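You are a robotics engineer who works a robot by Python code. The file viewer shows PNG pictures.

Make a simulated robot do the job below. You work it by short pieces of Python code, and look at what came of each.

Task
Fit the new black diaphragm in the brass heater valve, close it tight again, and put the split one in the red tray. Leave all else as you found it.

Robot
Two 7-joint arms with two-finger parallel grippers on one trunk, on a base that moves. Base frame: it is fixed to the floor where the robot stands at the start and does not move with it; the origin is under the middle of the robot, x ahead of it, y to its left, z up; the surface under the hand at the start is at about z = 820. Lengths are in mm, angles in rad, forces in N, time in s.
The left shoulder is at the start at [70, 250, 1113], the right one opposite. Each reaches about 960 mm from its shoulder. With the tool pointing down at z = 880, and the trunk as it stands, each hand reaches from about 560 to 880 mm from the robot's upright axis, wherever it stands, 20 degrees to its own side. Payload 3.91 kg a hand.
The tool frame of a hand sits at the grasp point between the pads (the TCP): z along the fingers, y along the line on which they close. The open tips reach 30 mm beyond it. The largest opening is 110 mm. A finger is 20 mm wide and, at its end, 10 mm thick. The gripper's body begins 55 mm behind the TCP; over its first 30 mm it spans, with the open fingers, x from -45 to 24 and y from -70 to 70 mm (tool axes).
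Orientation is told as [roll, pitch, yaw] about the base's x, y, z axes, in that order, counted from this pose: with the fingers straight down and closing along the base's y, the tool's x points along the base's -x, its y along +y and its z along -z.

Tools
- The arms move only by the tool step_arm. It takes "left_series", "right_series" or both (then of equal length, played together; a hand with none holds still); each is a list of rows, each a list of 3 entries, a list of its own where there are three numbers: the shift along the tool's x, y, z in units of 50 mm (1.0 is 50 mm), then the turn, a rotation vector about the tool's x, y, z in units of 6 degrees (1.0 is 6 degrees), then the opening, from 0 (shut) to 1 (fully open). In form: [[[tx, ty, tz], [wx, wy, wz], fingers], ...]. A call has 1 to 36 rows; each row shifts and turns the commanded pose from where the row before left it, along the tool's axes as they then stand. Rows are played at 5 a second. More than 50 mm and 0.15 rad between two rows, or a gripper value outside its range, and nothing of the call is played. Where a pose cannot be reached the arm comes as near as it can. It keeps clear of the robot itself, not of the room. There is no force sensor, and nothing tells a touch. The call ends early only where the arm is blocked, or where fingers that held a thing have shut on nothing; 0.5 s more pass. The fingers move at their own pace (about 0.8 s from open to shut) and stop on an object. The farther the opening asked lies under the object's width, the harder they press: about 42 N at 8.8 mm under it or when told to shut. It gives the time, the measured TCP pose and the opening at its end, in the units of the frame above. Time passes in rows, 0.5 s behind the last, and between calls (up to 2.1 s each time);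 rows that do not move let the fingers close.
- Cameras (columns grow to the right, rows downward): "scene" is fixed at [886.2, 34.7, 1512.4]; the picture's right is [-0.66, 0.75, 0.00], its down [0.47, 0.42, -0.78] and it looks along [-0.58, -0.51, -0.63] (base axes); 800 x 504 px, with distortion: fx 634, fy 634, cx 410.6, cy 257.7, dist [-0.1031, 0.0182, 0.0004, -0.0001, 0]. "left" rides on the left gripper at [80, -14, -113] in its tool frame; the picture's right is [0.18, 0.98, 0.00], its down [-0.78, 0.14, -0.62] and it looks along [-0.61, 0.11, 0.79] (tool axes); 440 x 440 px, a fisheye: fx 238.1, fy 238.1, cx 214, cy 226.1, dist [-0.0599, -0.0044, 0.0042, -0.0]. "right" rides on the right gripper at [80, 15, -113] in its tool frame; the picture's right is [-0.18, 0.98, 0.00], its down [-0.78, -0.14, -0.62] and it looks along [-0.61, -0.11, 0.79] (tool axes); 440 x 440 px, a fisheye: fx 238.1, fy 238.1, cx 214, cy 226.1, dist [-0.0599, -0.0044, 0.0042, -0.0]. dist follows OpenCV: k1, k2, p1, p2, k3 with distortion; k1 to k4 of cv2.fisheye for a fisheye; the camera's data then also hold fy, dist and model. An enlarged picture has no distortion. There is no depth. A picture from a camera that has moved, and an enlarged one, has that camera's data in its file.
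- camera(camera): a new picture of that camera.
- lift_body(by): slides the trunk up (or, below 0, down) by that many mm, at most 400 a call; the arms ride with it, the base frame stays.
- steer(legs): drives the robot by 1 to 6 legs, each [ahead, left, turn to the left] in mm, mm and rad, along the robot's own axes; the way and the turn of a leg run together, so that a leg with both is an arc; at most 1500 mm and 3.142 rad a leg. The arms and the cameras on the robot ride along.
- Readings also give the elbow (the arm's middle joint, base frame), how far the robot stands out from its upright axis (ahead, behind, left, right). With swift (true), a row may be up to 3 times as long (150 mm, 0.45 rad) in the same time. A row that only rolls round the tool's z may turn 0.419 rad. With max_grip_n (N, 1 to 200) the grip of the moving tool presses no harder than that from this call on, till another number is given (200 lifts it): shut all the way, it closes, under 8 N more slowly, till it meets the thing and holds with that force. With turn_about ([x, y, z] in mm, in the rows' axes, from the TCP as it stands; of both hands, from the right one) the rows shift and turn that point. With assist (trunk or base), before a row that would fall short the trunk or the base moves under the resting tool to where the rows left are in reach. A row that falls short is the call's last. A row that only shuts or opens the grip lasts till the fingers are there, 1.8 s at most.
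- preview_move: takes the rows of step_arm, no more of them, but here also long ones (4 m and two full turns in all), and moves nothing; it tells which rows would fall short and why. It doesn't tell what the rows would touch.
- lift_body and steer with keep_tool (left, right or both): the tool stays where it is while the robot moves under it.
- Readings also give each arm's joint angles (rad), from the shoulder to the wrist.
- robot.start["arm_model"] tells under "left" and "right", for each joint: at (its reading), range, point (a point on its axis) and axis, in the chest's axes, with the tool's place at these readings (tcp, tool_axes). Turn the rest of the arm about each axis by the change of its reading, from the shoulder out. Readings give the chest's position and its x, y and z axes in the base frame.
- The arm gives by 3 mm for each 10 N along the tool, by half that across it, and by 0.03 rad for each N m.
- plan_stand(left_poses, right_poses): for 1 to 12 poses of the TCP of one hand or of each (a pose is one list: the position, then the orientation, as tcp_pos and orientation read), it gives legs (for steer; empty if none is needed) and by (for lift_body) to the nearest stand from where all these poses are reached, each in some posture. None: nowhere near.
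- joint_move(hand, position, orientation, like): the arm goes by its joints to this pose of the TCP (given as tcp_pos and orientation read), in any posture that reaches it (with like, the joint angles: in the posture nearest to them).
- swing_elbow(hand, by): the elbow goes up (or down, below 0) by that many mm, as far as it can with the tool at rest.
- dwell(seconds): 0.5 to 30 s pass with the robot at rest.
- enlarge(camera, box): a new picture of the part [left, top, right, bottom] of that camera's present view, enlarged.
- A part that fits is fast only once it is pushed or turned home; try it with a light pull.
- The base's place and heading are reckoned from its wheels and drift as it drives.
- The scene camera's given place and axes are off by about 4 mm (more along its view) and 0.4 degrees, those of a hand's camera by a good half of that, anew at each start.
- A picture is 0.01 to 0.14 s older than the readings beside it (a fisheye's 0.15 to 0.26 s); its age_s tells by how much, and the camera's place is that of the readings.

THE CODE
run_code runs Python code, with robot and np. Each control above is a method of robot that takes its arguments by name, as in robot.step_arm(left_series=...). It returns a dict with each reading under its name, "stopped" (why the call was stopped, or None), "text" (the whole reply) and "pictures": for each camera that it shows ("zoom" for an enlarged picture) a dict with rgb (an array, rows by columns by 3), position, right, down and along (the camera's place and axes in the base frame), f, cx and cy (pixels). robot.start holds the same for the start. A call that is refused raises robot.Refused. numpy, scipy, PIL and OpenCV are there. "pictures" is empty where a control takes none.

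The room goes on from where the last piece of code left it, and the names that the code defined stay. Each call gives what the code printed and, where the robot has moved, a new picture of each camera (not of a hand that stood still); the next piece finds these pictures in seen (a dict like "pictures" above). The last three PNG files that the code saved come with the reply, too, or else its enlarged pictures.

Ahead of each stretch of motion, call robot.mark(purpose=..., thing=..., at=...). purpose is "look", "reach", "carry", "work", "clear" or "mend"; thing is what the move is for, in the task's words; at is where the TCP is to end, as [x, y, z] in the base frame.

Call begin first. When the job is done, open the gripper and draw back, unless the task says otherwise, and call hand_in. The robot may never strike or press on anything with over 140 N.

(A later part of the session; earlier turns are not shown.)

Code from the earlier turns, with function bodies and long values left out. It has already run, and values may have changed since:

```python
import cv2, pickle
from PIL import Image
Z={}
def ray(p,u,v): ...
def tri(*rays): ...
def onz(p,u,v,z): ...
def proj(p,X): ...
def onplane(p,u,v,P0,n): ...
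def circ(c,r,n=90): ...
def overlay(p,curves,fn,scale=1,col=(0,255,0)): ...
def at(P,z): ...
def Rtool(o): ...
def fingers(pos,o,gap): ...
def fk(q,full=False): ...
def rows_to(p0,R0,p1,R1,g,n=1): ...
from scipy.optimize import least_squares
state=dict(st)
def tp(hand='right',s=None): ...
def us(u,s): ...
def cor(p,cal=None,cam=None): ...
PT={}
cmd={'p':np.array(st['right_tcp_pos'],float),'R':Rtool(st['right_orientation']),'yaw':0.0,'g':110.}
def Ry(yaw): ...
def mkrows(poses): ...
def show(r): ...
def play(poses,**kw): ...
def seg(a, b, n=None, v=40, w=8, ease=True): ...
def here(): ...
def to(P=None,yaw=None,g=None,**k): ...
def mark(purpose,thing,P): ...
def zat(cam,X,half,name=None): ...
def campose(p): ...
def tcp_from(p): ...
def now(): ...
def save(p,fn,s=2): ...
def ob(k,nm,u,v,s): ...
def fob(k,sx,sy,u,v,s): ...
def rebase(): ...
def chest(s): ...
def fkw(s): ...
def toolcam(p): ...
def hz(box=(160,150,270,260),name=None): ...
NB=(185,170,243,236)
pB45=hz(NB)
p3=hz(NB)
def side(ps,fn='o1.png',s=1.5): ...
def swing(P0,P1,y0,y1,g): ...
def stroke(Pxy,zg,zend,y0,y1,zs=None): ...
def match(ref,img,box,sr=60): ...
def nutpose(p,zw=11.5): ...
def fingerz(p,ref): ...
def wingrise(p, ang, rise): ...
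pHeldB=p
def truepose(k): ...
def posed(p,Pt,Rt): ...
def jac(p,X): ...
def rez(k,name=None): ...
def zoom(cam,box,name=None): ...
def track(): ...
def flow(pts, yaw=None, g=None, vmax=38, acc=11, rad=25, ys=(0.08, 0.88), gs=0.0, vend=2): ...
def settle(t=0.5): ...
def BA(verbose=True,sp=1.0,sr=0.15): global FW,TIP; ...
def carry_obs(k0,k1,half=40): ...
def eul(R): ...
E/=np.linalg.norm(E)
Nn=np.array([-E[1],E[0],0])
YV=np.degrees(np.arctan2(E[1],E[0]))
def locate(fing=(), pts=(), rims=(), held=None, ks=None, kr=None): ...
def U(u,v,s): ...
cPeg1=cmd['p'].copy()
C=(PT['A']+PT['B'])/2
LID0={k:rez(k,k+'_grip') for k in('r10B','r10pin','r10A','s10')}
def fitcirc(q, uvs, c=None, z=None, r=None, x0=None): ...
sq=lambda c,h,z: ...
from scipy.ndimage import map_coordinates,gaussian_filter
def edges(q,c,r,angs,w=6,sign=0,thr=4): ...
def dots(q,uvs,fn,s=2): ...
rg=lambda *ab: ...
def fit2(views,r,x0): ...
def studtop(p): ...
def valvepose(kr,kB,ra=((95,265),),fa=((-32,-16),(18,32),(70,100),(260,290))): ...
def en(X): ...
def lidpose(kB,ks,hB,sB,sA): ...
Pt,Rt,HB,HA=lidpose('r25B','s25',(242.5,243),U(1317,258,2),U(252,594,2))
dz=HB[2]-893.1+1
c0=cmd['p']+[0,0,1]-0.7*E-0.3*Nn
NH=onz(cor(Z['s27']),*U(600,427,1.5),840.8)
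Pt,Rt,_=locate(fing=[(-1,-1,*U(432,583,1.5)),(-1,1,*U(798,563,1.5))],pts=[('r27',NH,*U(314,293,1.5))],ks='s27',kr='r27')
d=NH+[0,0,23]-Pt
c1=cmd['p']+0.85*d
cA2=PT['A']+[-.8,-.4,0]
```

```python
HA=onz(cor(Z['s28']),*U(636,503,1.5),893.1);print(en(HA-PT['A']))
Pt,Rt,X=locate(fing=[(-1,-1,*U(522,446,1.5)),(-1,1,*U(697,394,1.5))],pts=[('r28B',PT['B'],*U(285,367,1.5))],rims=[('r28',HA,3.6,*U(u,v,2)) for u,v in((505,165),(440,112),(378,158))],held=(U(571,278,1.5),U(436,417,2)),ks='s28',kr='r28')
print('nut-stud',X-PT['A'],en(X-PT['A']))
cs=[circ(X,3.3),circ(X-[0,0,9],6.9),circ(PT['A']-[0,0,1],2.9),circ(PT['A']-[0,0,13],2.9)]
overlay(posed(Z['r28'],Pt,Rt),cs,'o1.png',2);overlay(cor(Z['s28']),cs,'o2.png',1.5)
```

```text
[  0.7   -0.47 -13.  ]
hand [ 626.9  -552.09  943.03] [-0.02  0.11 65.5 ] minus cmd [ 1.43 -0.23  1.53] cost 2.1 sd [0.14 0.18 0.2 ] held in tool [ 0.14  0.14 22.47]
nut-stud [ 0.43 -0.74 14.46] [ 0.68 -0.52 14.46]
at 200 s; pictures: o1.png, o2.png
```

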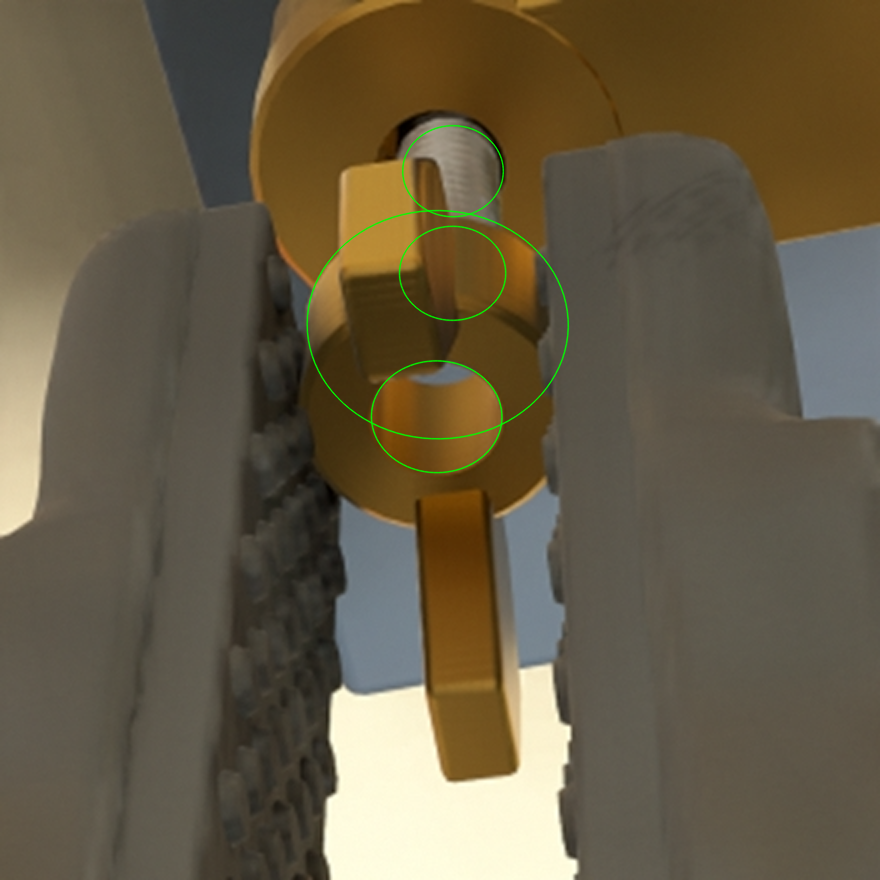

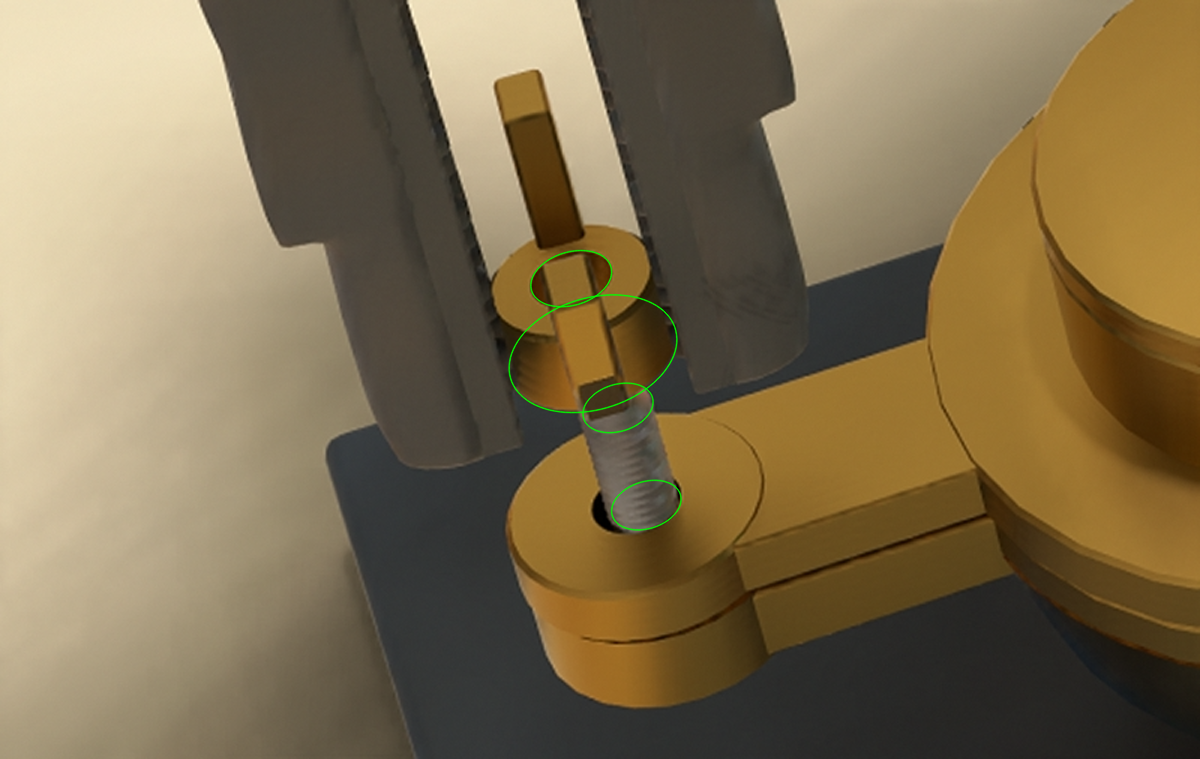

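```python
c0=cmd['p']-0.45*E+0.35*Nn
play([(c0-[0,0,z],66,0) for z in(2,4,5.5,7,9.5,12,14,15)]);P,o=settle()
save(hz(NB,'r29'),'o1.png',2);ps=rez('s28','s29');overlay(cor(ps),[circ(PT['A']+[0,0,.3],6.7)],'o2.png',1.5)
```

```text
t 201.8 stop None tcp [ 626.6 -552.7  928.8] err [ 1.41 -1.34  2.3 ] rpy [-0.4   0.17 65.66] yawerr -0.34 gap 12.7 q [-0.969, 2.152, 0.62, 1.346, 1.988, -1.243, -1.012]
t 202.3 stop None tcp [ 626.6 -552.7  928.8] err [ 1.41 -1.34  2.3 ] rpy [-0.23  0.29 65.66] yawerr -0.34 gap 12.7 q [-0.969, 2.154, 0.621, 1.344, 1.988, -1.243, -1.012]
now [ 628.11 -551.    928.81] err [2.92 0.36 2.31] rpy [-0.27  0.12 65.68] gap 12.7
at 202 s; pictures: scene, right, o1.png, o2.png
```

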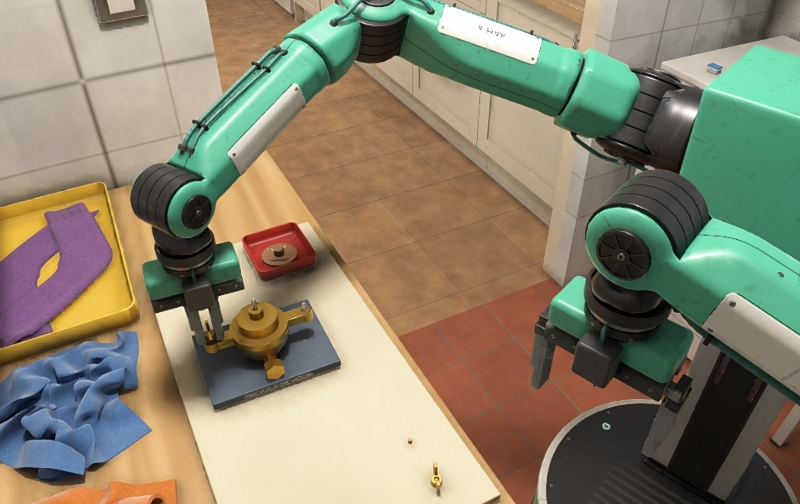

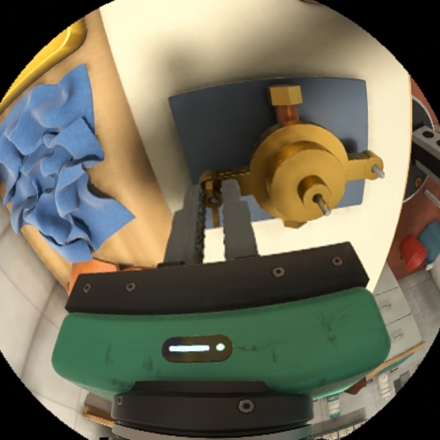

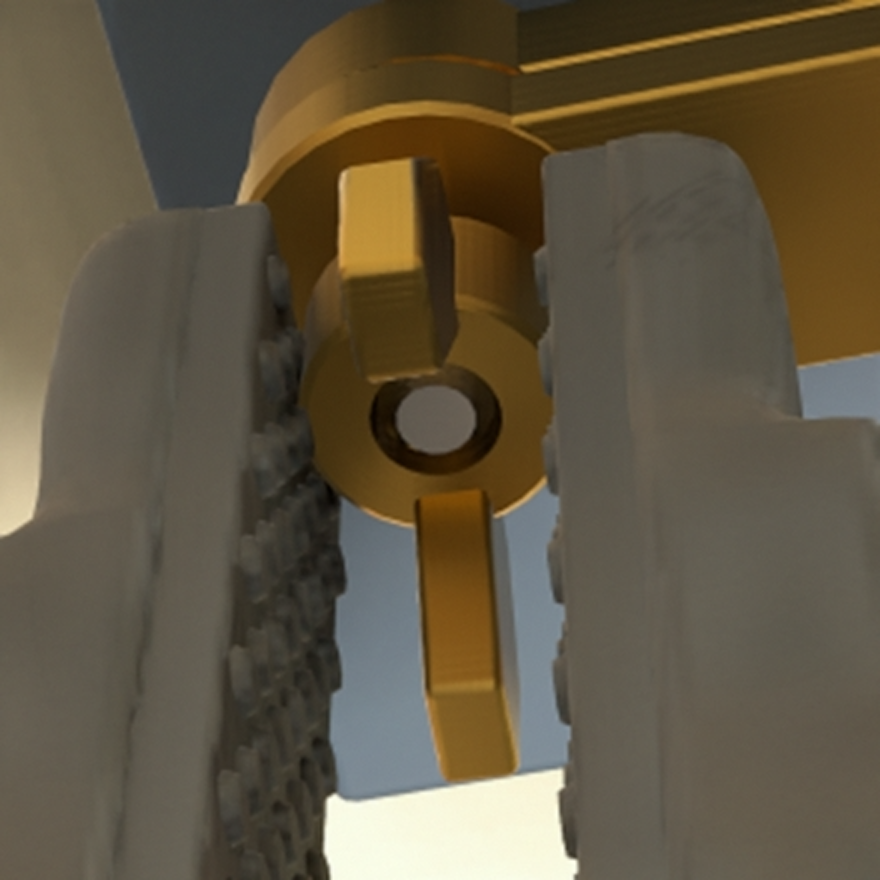

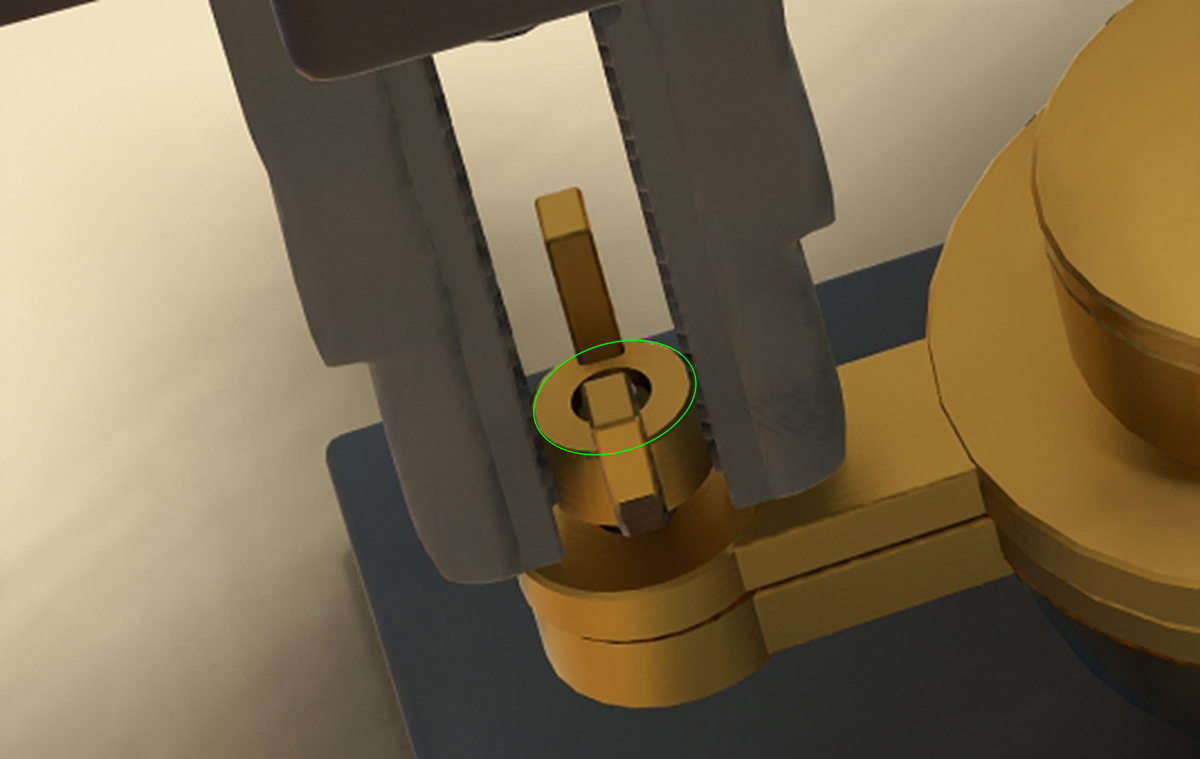

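```python
cA2=cmd['p'].copy()
mark('work','far wing nut (screw down)',at(PT['A'],925))
play(swing(cA2,cA2-[0,0,1],66,-114,0));nA=1
settle();hp=[Z['r29'],hz(NB)];pics=[Z['s29'],rez('s28')]
zg=927.3
play(stroke(cA2,zg,zg-1.2,66,-114));nA=2
settle();hp.append(hz(NB));pics.append(rez('s28'))
def strip(pics,fn='o2.png',box=(280,100,560,480),s=1.4):
    im=np.hstack([p['rgb'][box[1]:box[3],box[0]:box[2]] for p in pics]);Image.fromarray(cv2.resize(im,None,fx=s,fy=s,interpolation=cv2.INTER_CUBIC)).save(fn)
side(hp,s=1.2);strip(pics)
```

```text
t 204.7 stop None tcp [ 626.6 -552.6  928.3] err [ 1.41 -1.24  2.8 ] rpy [   0.29   -0.4  -114.19] yawerr -0.19 gap 12.7 q [-0.829, 2.356, 0.215, 1.342, 2.33, -1.049, 1.984]
t 205.2 stop None tcp [ 626.7 -552.6  928.3] err [ 1.51 -1.24  2.8 ] rpy [   0.23   -0.4  -114.19] yawerr -0.19 gap 12.7 q [-0.829, 2.356, 0.215, 1.342, 2.33, -1.051, 1.986]
now [ 626.44 -551.82  928.53] err [ 1.25 -0.45  3.03] rpy [   0.35   -0.44 -114.41] gap 12.7
t 210.8 stop None tcp [ 627.  -553.6  926.7] err [ 1.81 -2.24  0.6 ] rpy [   0.11   -0.06 -114.25] yawerr -0.25 gap 12.7 q [-0.831, 2.347, 0.223, 1.342, 2.325, -1.052, 1.983]
t 211.3 stop None tcp [ 627.  -553.6  926.7] err [ 1.81 -2.24  0.6 ] rpy [   0.     -0.06 -114.31] yawerr -0.31 gap 12.7 q [-0.829, 2.347, 0.222, 1.342, 2.327, -1.054, 1.984]
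now [ 625.6  -552.83  928.37] err [ 0.41 -1.47  2.27] rpy [   0.14   -0.08 -114.37] gap 12.7
at 211 s; pictures: scene, right, o1.png, o2.png
```

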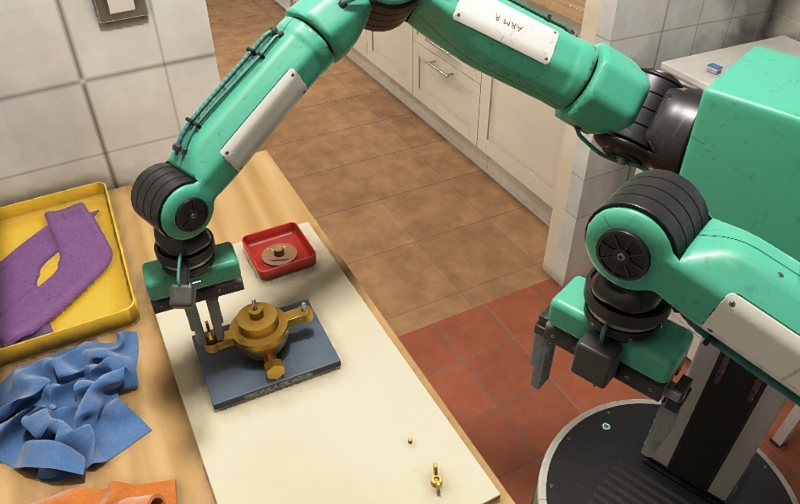

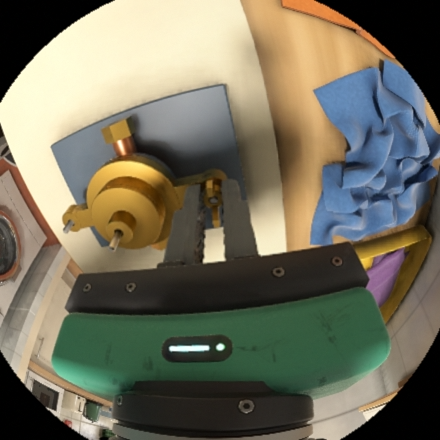

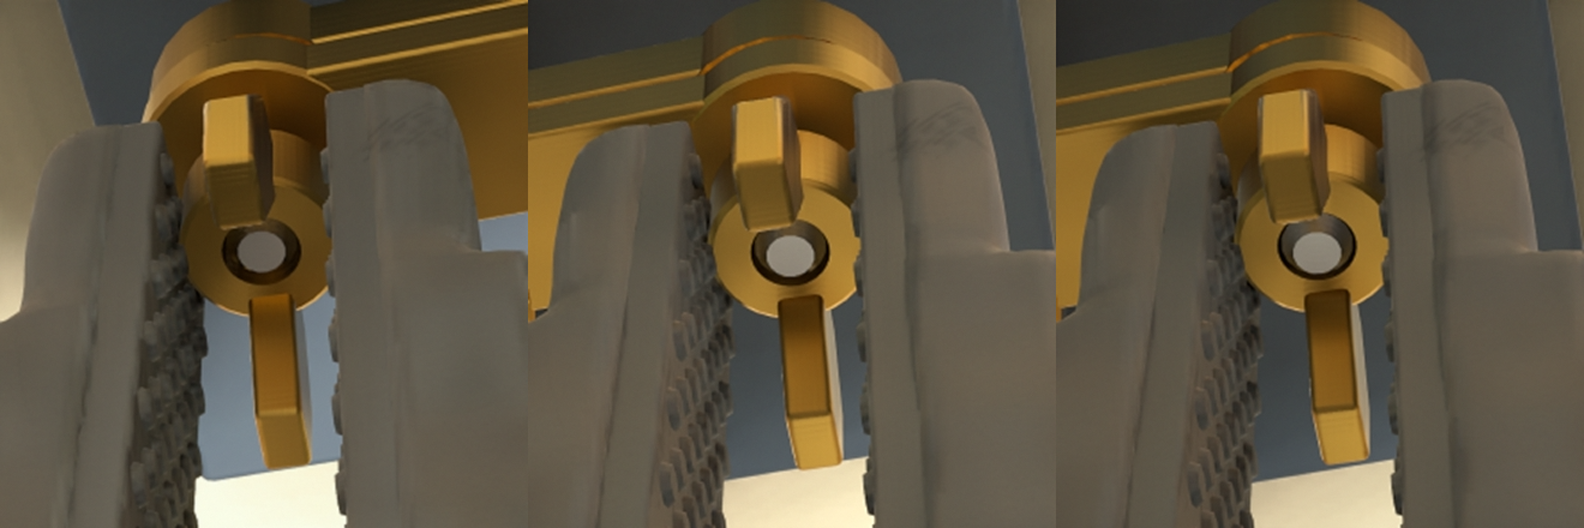

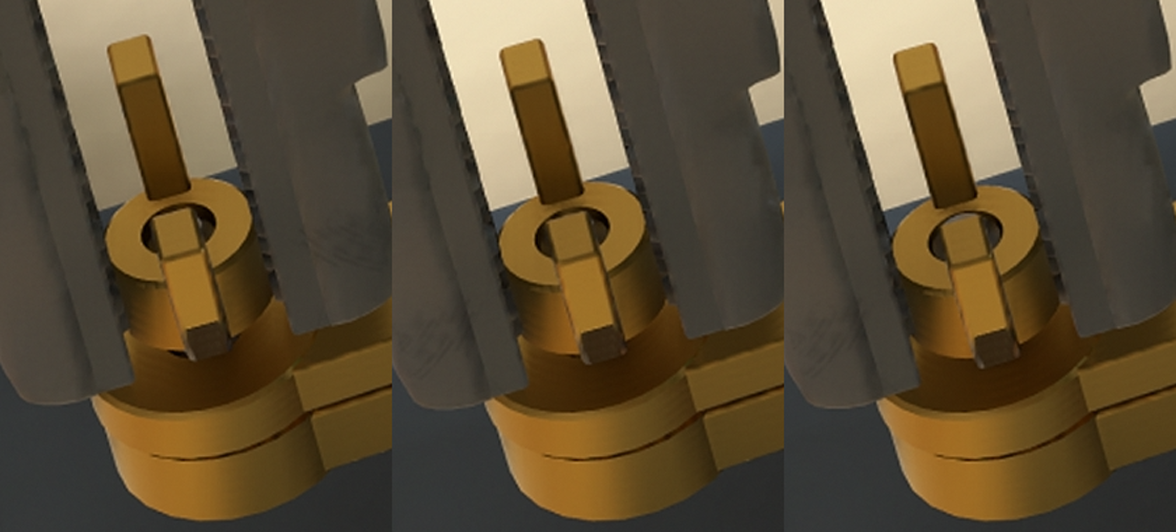

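```python
def sink(p,ref,box,px):
    d,q=match(ref['rgb'],p['rgb'],box,45);return round(-d[1]/px[1],2),round(q,2)
px28=jac(cor(Z['s28']),PT['A'])[:,2];refS=pics[1]
hp=[];pics=[]
for i in range(5):
    zg=927.0-0.5*(nA-1)
    play(stroke(cA2,zg,zg-1.0,66.5,-114));nA+=1
    hp.append(hz(NB));pics.append(rez('s28'));print(nA,sink(pics[-1],refS,(352,118,398,175),px28),nutpose(hp[-1]))
side(hp,s=.8);strip(pics,s=1.2)
```

```text
t 217.0 stop None tcp [ 625.7 -552.6  926.6] err [ 0.51 -1.24  1.1 ] rpy [   0.23   -0.29 -114.02] yawerr -0.02 gap 12.7 q [-0.833, 2.342, 0.232, 1.344, 2.313, -1.056, 1.988]
3 (np.float64(1.08), 0.99) (np.float64(-7.804993058467299), array([ 3.22, -1.  , 11.5 ]), 0.65, 0.49)
t 222.4 stop None tcp [ 626.  -552.3  926.1] err [ 0.81 -0.94  1.1 ] rpy [   0.06   -0.29 -114.02] yawerr -0.02 gap 12.7 q [-0.843, 2.327, 0.264, 1.342, 2.281, -1.072, 2.004]
4 (np.float64(1.55), 0.99) (np.float64(-8.074561879044909), array([ 2.95, -0.98, 11.5 ]), 0.65, 0.47)
t 227.9 stop None tcp [ 625.7 -552.5  926.3] err [ 0.51 -1.14  1.8 ] rpy [   0.4    -0.23 -114.02] yawerr -0.02 gap 12.7 q [-0.834, 2.325, 0.26, 1.349, 2.276, -1.068, 2.007]
5 (np.float64(2.02), 0.99) (np.float64(-8.137392671527238), array([ 3.34, -0.91, 11.5 ]), 0.66, 0.49)
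t 233.4 stop None tcp [ 626.5 -552.5  925.5] err [ 1.31 -1.14  1.5 ] rpy [   0.17   -0.06 -114.13] yawerr -0.13 gap 12.7 q [-0.834, 2.353, 0.216, 1.342, 2.332, -1.045, 1.981]
6 (np.float64(2.39), 0.99) (np.float64(-8.354734415883263), array([ 2.75, -0.96, 11.5 ]), 0.65, 0.49)
t 238.9 stop None tcp [ 626.5 -552.5  925.8] err [ 1.31 -1.14  2.3 ] rpy [   0.11   -0.34 -114.25] yawerr -0.25 gap 12.7 q [-0.834, 2.354, 0.218, 1.34, 2.33, -1.049, 1.984]
7 (np.float64(2.96), 0.98) (np.float64(-8.751088300385291), array([ 2.96, -0.81, 11.5 ]), 0.64, 0.47)
at 239 s; pictures: scene, o1.png, o2.png
```

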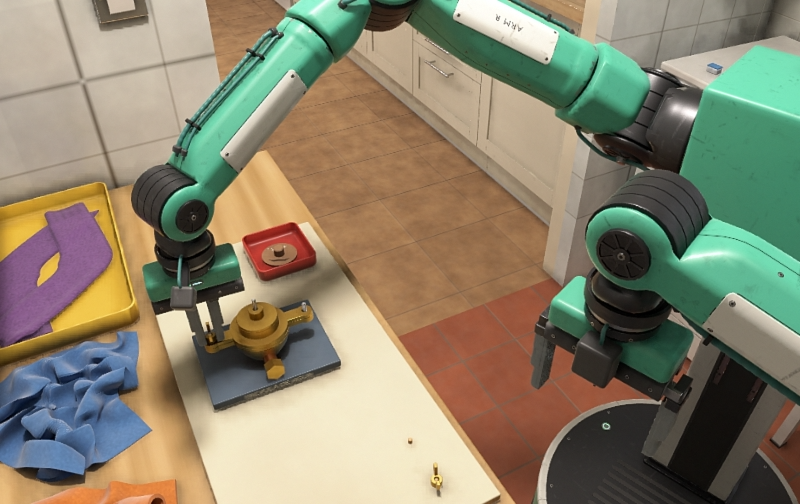

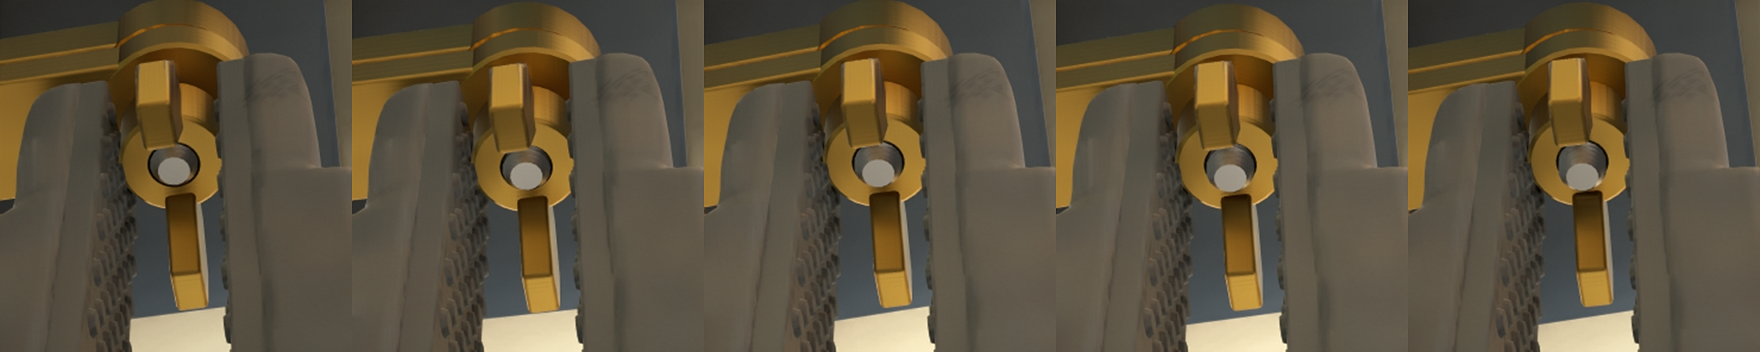

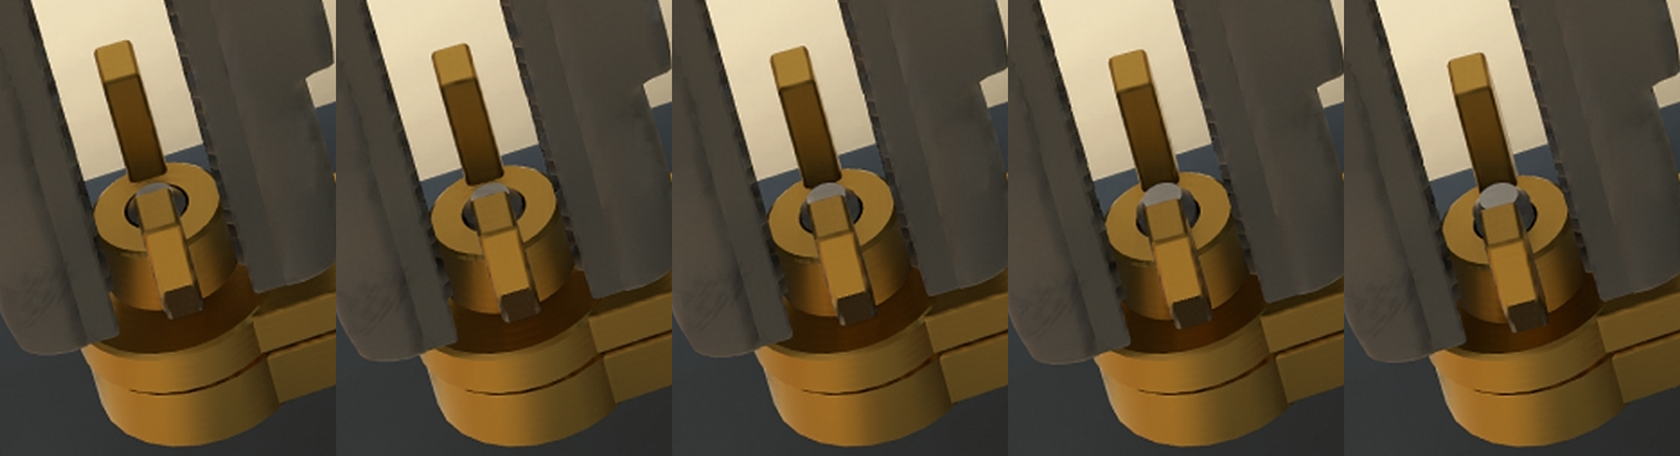

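```python
p=zoom('scene',[180,315,240,360],'sA7')
im=np.hstack([a['rgb'][150:360,300:520] for a in(Z['sA'],p)]);Image.fromarray(cv2.resize(im,None,fx=4,fy=4,interpolation=cv2.INTER_CUBIC)).save('o1.png')
```

```text
at 239 s; pictures: o1.png
```

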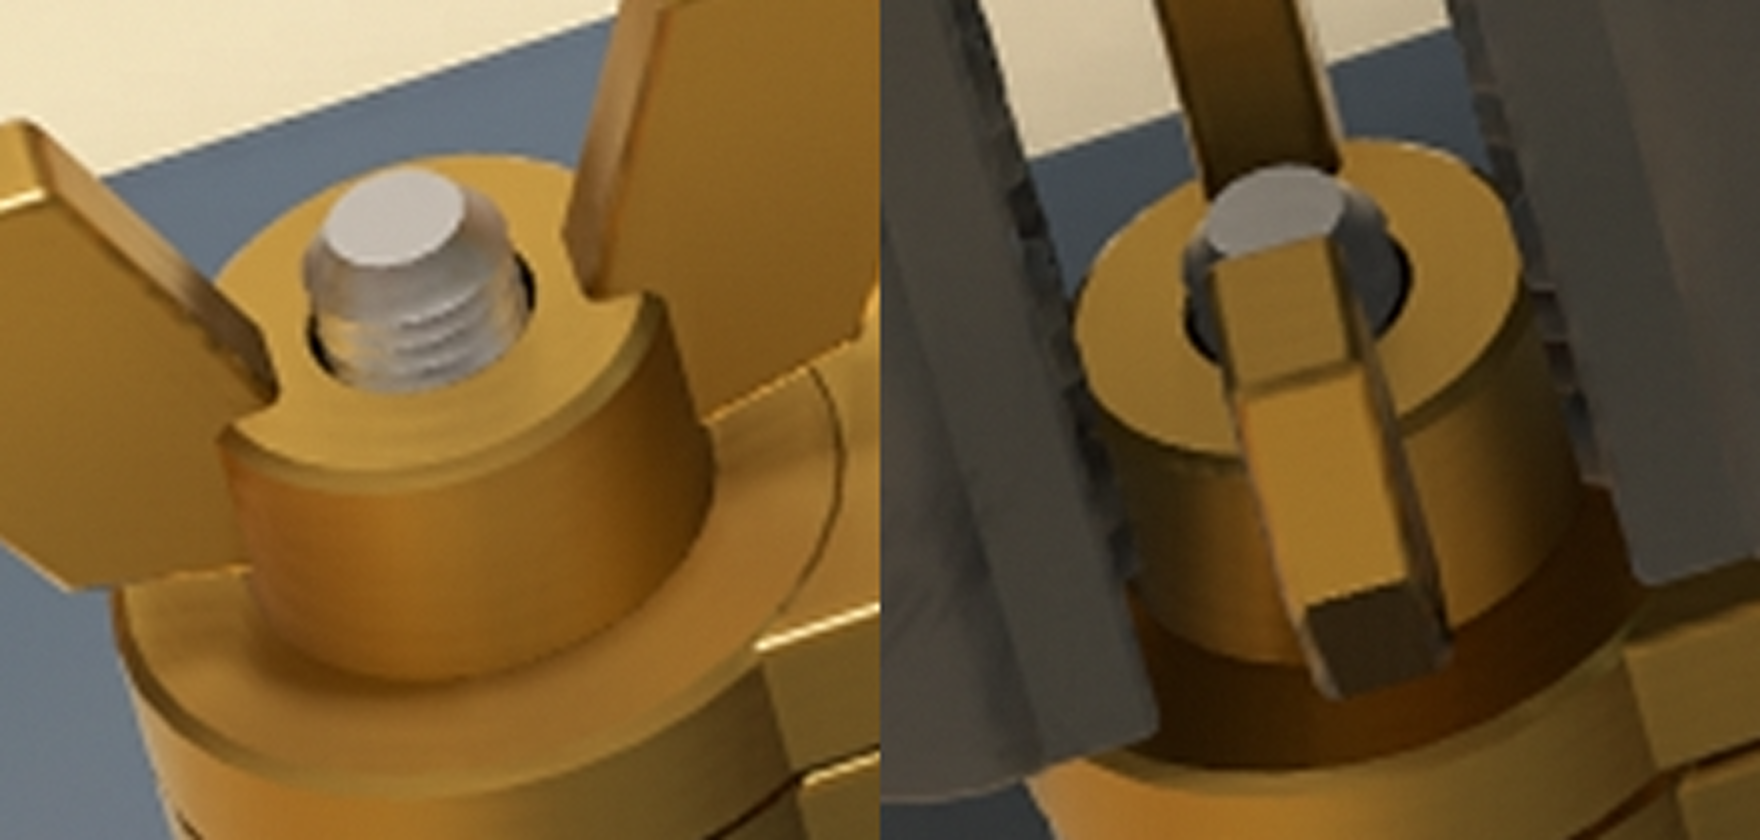

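```python
def gmag(p):
    g=np.log(gaussian_filter(p['rgb'].astype(np.float32),(1.2,1.2,0))+12);m=np.sqrt((np.gradient(g,axis=0)**2+np.gradient(g,axis=1)**2).sum(2));return np.tanh(m/0.06).astype(np.float32)
refN=hp[-1]
def slip(p):
    # turn of the nut in the hand against refN, by warping the wing tops; + = anticlockwise from above
    a,b=gmag(refN),gmag(p);best=None
    xs,ys=np.meshgrid(np.r_[np.arange(-16,-8,.15),np.arange(8,16,.15)],np.arange(-3,3,.15));P=np.stack([xs.ravel(),ys.ravel(),np.full(xs.size,11.5)],1)
    uv=proj(refN,P);va=map_coordinates(a,[uv[:,1],uv[:,0]],order=1);va-=va.mean();va/=np.linalg.norm(va)
    def sc(t,dx):
        c,s=np.cos(np.radians(-t)),np.sin(np.radians(-t));Q=P@np.array([[c,s,0],[-s,c,0],[0,0,1]])+[dx,0.15*dx,0]
        uv=proj(p,Q);vb=map_coordinates(b,[uv[:,1],uv[:,0]],order=1);vb-=vb.mean();return va@vb/np.linalg.norm(vb)
    best=max((sc(t,dx),t,dx) for t in np.arange(-10,30,1.) for dx in np.arange(-1.5,1.6,.25))
    best=max((sc(t,dx),t,dx) for t in best[1]+np.arange(-1,1.01,.2) for dx in best[2]+np.arange(-.2,.21,.1))
    return [round(float(x),2) for x in best]
def regrip(Pg,y0):
    h=here();return [(h[0],h[1],42)]+swing(h[0],Pg,h[1],y0,42)+[(Pg,y0,0)]
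zg=924.0
play(regrip(at(cA2,zg),66)+seg((at(cA2,zg),66,0),(at(cA2,zg-.6),-74,0),n=8));hp=[hz(NB)];print(slip(hp[-1]))
for y in(-94,-114,-129,-144):
    play(to(yaw=y,n=2)+[(cmd['p'],y,0)]);hp.append(hz(NB));s=slip(hp[-1]);print(y,s)
    if s[1]>4:break
side(hp,s=.8)
```

```text
t 244.2 stop None tcp [ 626.7 -552.7  925.8] err [ 1.51 -1.34  2.4 ] rpy [  0.    -0.29 -73.91] yawerr 0.09 gap 12.7 q [-0.838, 2.328, 0.255, 1.344, 2.286, -1.065, 1.302]
[0.72, -0.4, 0.5]
t 245.0 stop None tcp [ 626.5 -552.7  925.7] err [ 1.31 -1.34  2.3 ] rpy [  0.    -0.29 -94.19] yawerr -0.19 gap 12.7 q [-0.836, 2.339, 0.241, 1.344, 2.304, -1.059, 1.646]
-94 [0.78, -0.6, 0.5]
t 245.8 stop None tcp [ 626.3 -552.7  925.7] err [ 1.11 -1.34  2.3 ] rpy [   0.17   -0.06 -113.96] yawerr 0.04 gap 12.7 q [-0.836, 2.335, 0.244, 1.346, 2.299, -1.058, 1.993]
-114 [0.94, -0.4, 0.5]
t 246.6 stop None tcp [ 626.5 -552.   925.7] err [ 1.31 -0.64  2.3 ] rpy [   0.23    0.17 -129.03] yawerr -0.03 gap 12.7 q [-0.838, 2.328, 0.253, 1.347, 2.29, -1.059, 2.262]
-129 [0.68, 2.4, 0.15]
t 247.3 stop None tcp [ 626.5 -552.1  925.6] err [ 1.31 -0.74  2.2 ] rpy [   0.4     0.29 -143.93] yawerr 0.07 gap 12.2 q [-0.826, 2.351, 0.211, 1.351, 2.332, -1.035, 2.501]
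-144 [0.38, 16.4, -0.4]
at 247 s; pictures: scene, right, o1.png
```

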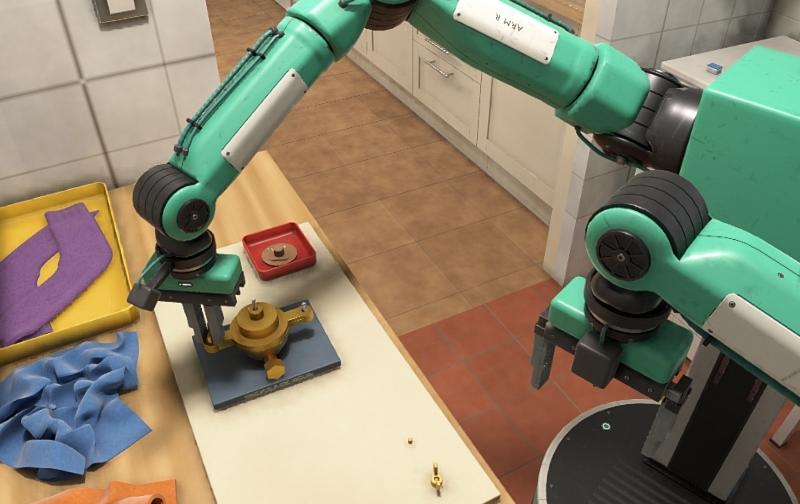

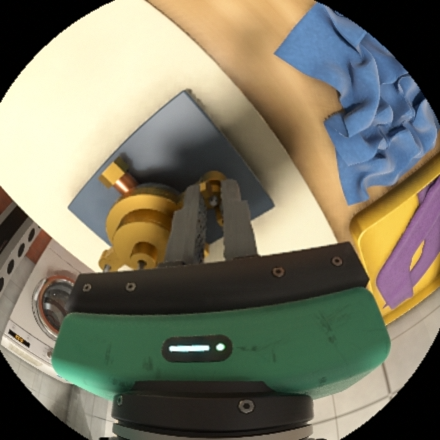

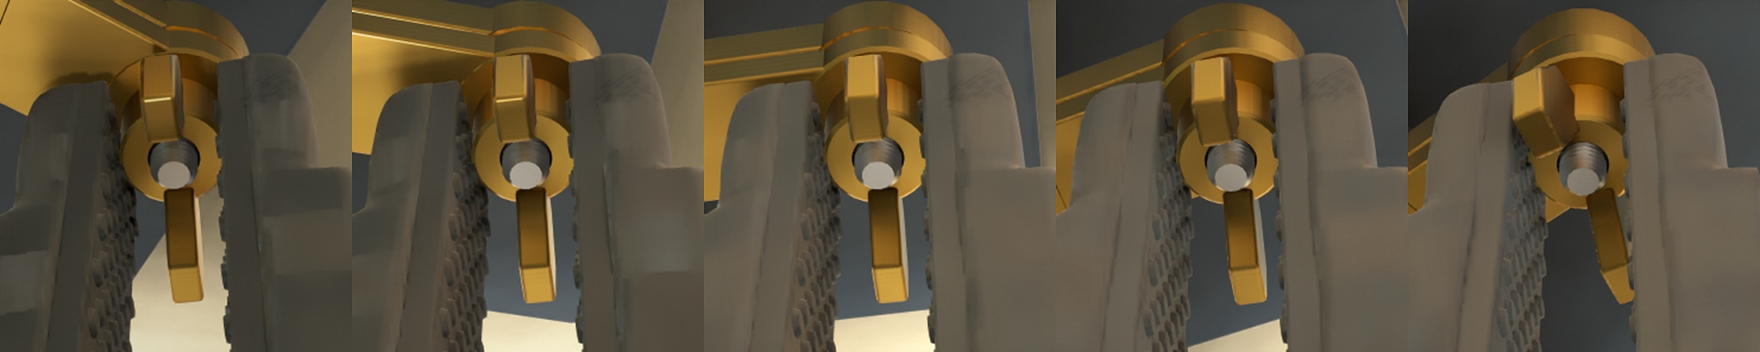

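```python
pics=[zoom('scene',[180,315,240,360])];hp=[hp[-1]]
for y in(-150,-155):
    play([(cmd['p'],y,0),(cmd['p'],y,0),(cmd['p'],y,0)]);hp.append(hz(NB));pics.append(zoom('scene',[180,315,240,360]));print(y,slip(hp[-1]))
    if state['right_finger_gap']>13.5:break
side(hp,s=1.2);strip(pics,box=(270,100,550,440),s=1.8)
```

```text
t 247.9 stop None tcp [ 626.6 -552.   925.6] err [ 1.41 -0.64  2.2 ] rpy [   0.29    0.06 -149.83] yawerr 0.17 gap 12.1 q [-0.827, 2.367, 0.195, 1.346, 2.351, -1.033, 2.594]
-150 [0.16, 6.8, 0.4]
t 248.6 stop None tcp [ 626.7 -552.   925.6] err [ 1.51 -0.64  2.2 ] rpy [   0.4    -0.06 -154.64] yawerr 0.36 gap 12.1 q [-0.826, 2.375, 0.183, 1.344, 2.368, -1.028, 2.67]
-155 [0.17, 7.2, 0.5]
at 249 s; pictures: scene, right, o1.png, o2.png
```

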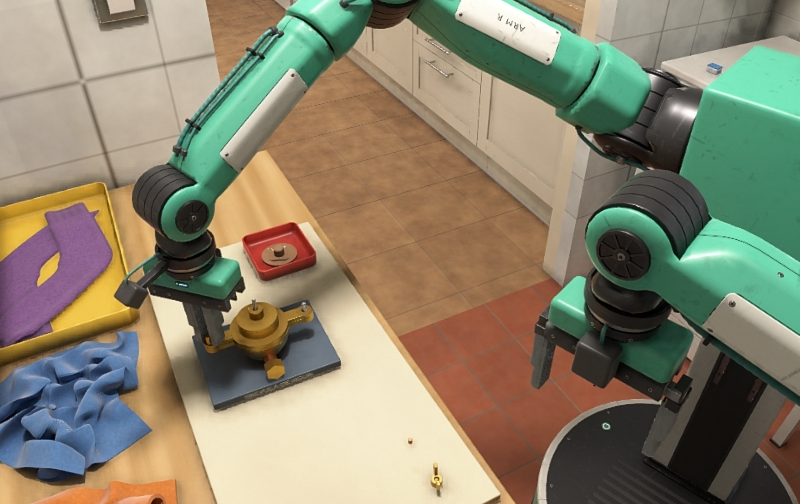

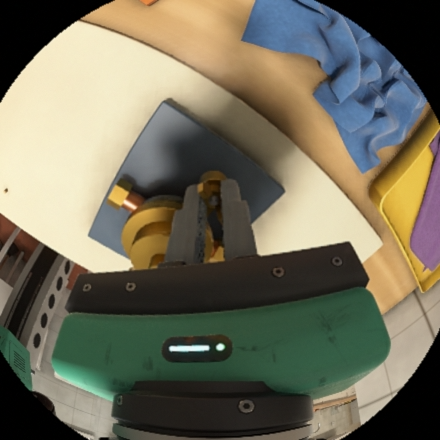

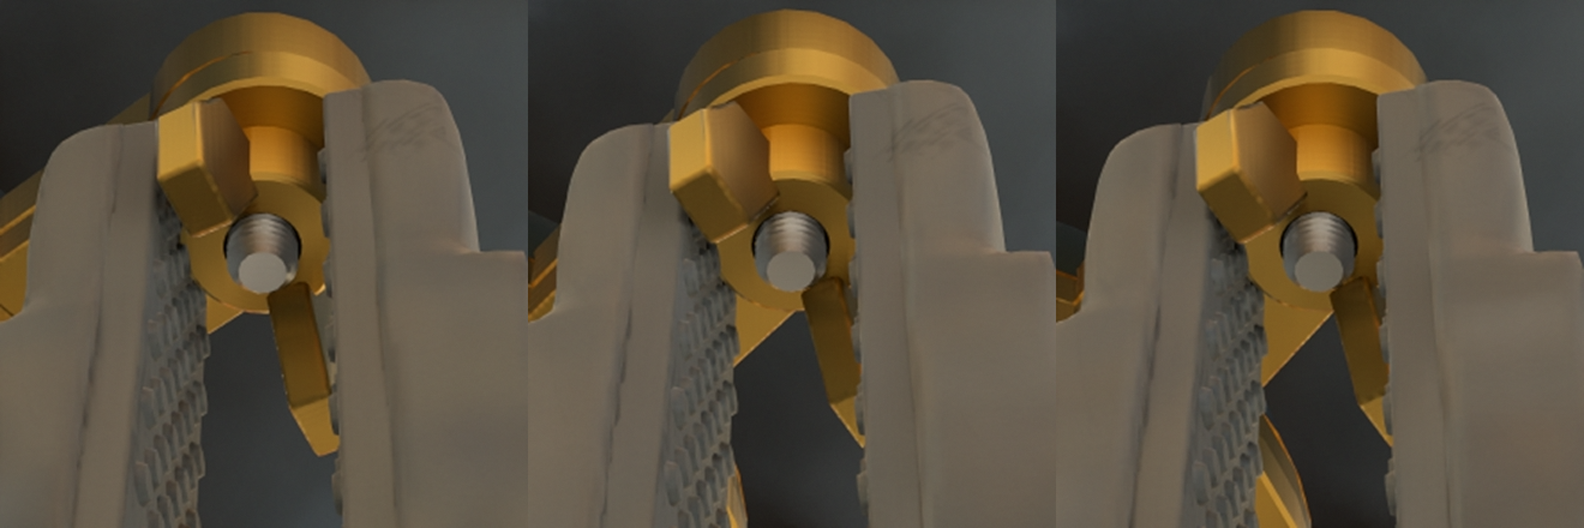

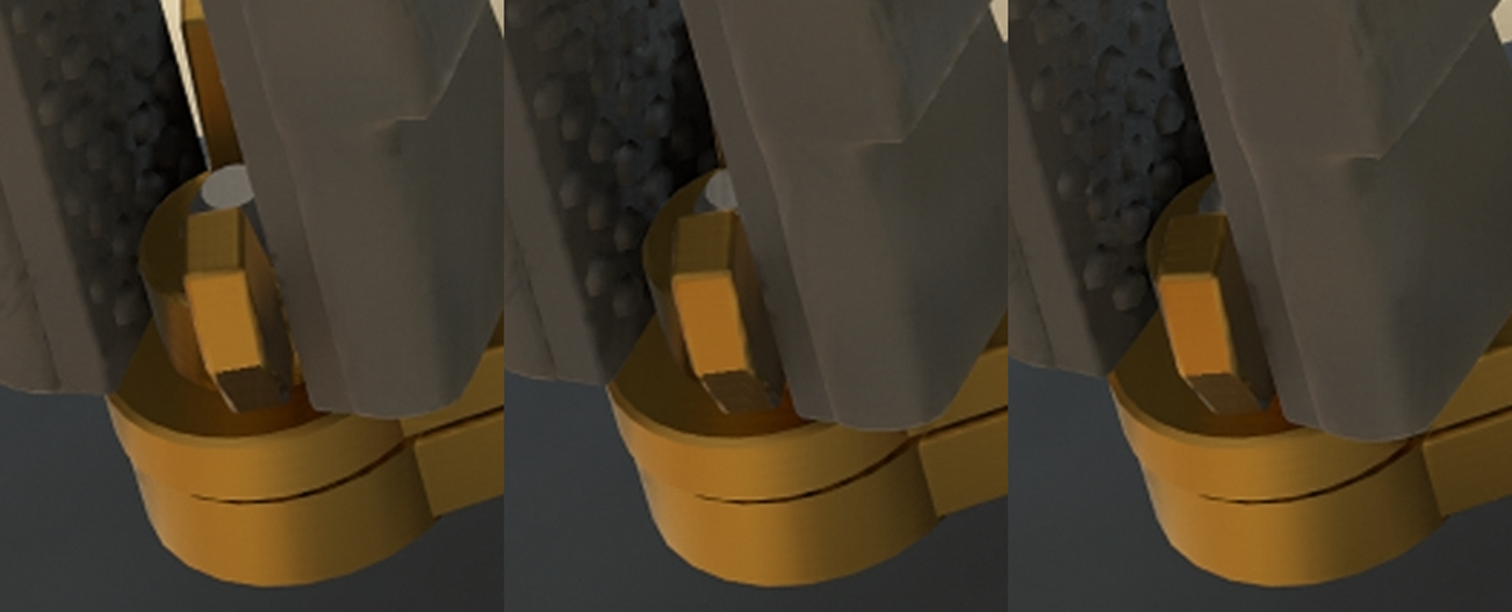

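```python
print(state["right joints allow a turn about the tool's z of"])
pics=[pics[-1]];hp=[hp[-1]]
for y in(-160,-165):
    play([(cmd['p'],y,0),(cmd['p'],y,0),(cmd['p'],y,0)]);hp.append(hz(NB));pics.append(zoom('scene',[180,315,240,360]));now()
    if state['right_finger_gap']>13.5:break
side(hp,s=1.2);strip(pics,box=(270,100,550,440),s=1.8)
```

```text
[0.524, -5.76]
t 249.3 stop None tcp [ 626.7 -552.   925.6] err [ 1.51 -0.64  2.2 ] rpy [   0.34    0.   -159.63] yawerr 0.37 gap 12.1 q [-0.824, 2.386, 0.169, 1.344, 2.384, -1.021, 2.749]
now [ 626.91 -551.74  925.73] err [ 1.72 -0.38  2.33] rpy [   0.43   -0.03 -159.67] gap 12.1
t 250.0 stop None tcp [ 626.7 -552.1  925.6] err [ 1.51 -0.74  2.2 ] rpy [   0.4     0.   -164.32] yawerr 0.68 gap 12.1 q [-0.82, 2.393, 0.154, 1.346, 2.4, -1.014, 2.824]
now [ 627.12 -549.86  926.21] err [1.93 1.51 2.81] rpy [   0.51   -0.03 -164.47] gap 12.1
at 250 s; pictures: scene, right, o1.png, o2.png
```

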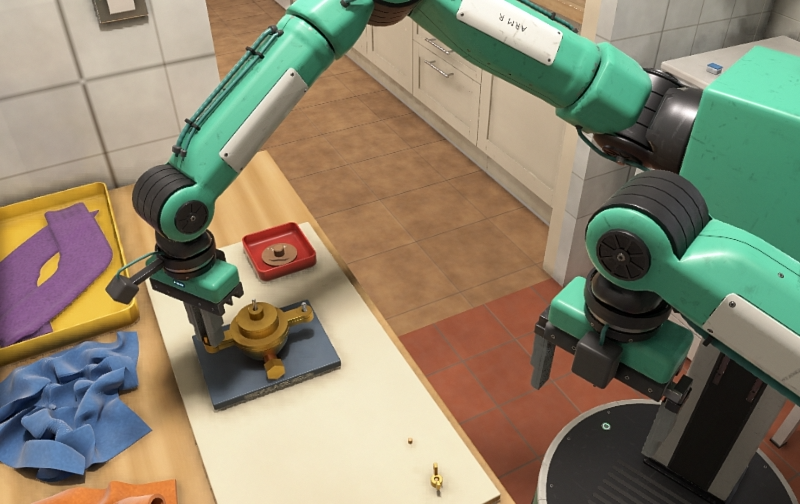

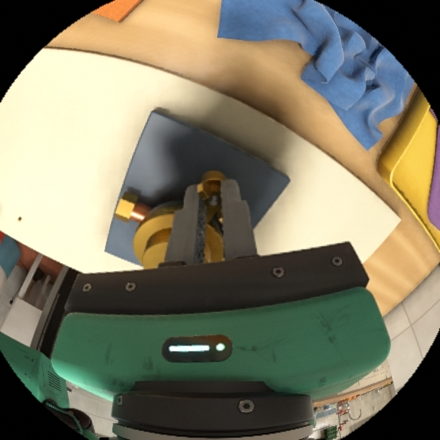

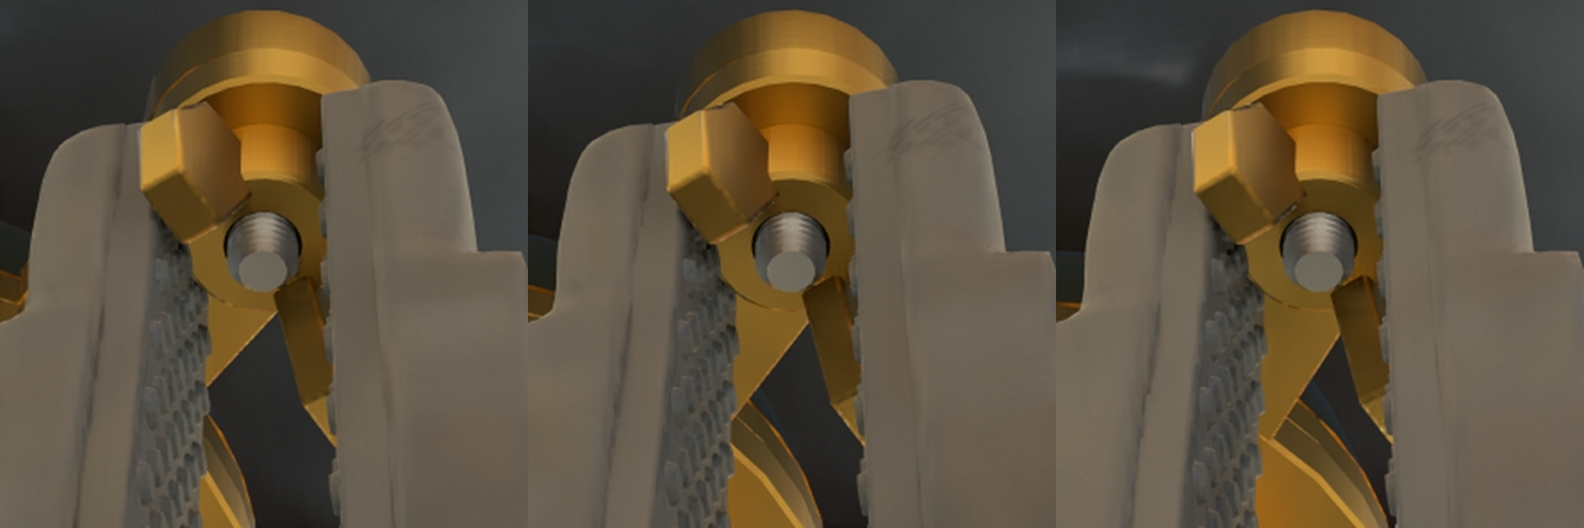

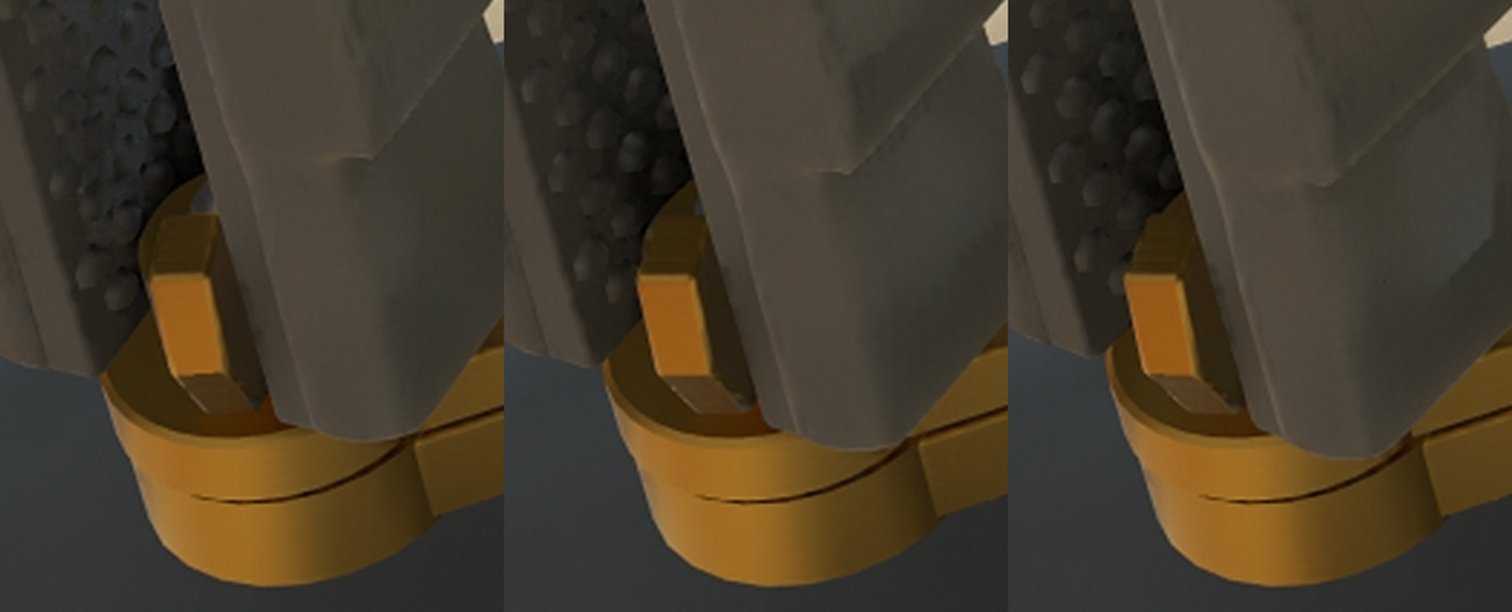

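```python
def hubdepth(p,zs,uv0,dz0,fn=None):
    q=p;c=onz(q,*uv0,zs)
    for w in(5,3):
        e1=edges(q,c,2.0,np.arange(0,360,6.),w,-1);(cc,_,r1),_=fitcirc(q,e1,z=zs,x0=[c[0],c[1],zs,2])
        s=least_squares(lambda x:[np.linalg.norm(onz(q,u,v,zs)[:2]-x[:2])-x[2] for u,v in e1],[*cc,r1],loss='soft_l1',f_scale=.04);c=np.r_[s.x[:2],zs];r1=s.x[2]
    dz=dz0;r2=6.35
    for w in(4,2.5):
        e2=edges(q,c+[0,0,dz],r2,np.r_[np.arange(15,55,2.),np.arange(-160,-125,2.),np.arange(132,152,2.)],w,0,2)
        s=least_squares(lambda x:[np.linalg.norm(onz(q,u,v,zs+x[0])[:2]-c[:2])-x[1] for u,v in e2],[dz,r2],loss='soft_l1',f_scale=.04);dz,r2=s.x
    return round(dz,3),round(r1,2),round(r2,2),e1+e2
cur=hp[-1];o8=toolcam(Z['r8'])
ims=[]
for nm,p,zs,uv,dz in(('A original',o8,23.9,(221.5,218),4),('B 45',pB45,18.6,(217,231),3.9),('B 180',p3,18.8,(216.5,230),3.5),('A 7',refN,20,(218,220),3.5),('A now',cur,19.8,(219,225),4)):
    r=hubdepth(p,zs,uv,dz);print(nm,r[:3]);dots(p,r[3],'t.png',4);ims.append(np.array(Image.open('t.png'))[480:1120,580:1160])
import os;os.remove('t.png')
Image.fromarray(np.vstack([np.hstack(ims[:3]),np.hstack(ims[3:]+[ims[0]*0])])).save('o1.png')
```

```text
A original (np.float64(4.072), np.float64(2.01), np.float64(6.49))
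B 45 (np.float64(3.766), np.float64(2.0), np.float64(6.6))
B 180 (np.float64(3.504), np.float64(2.05), np.float64(6.55))
A 7 (np.float64(3.339), np.float64(2.02), np.float64(6.6))
A now (np.float64(4.03), np.float64(2.01), np.float64(6.48))
at 250 s; pictures: o1.png
```

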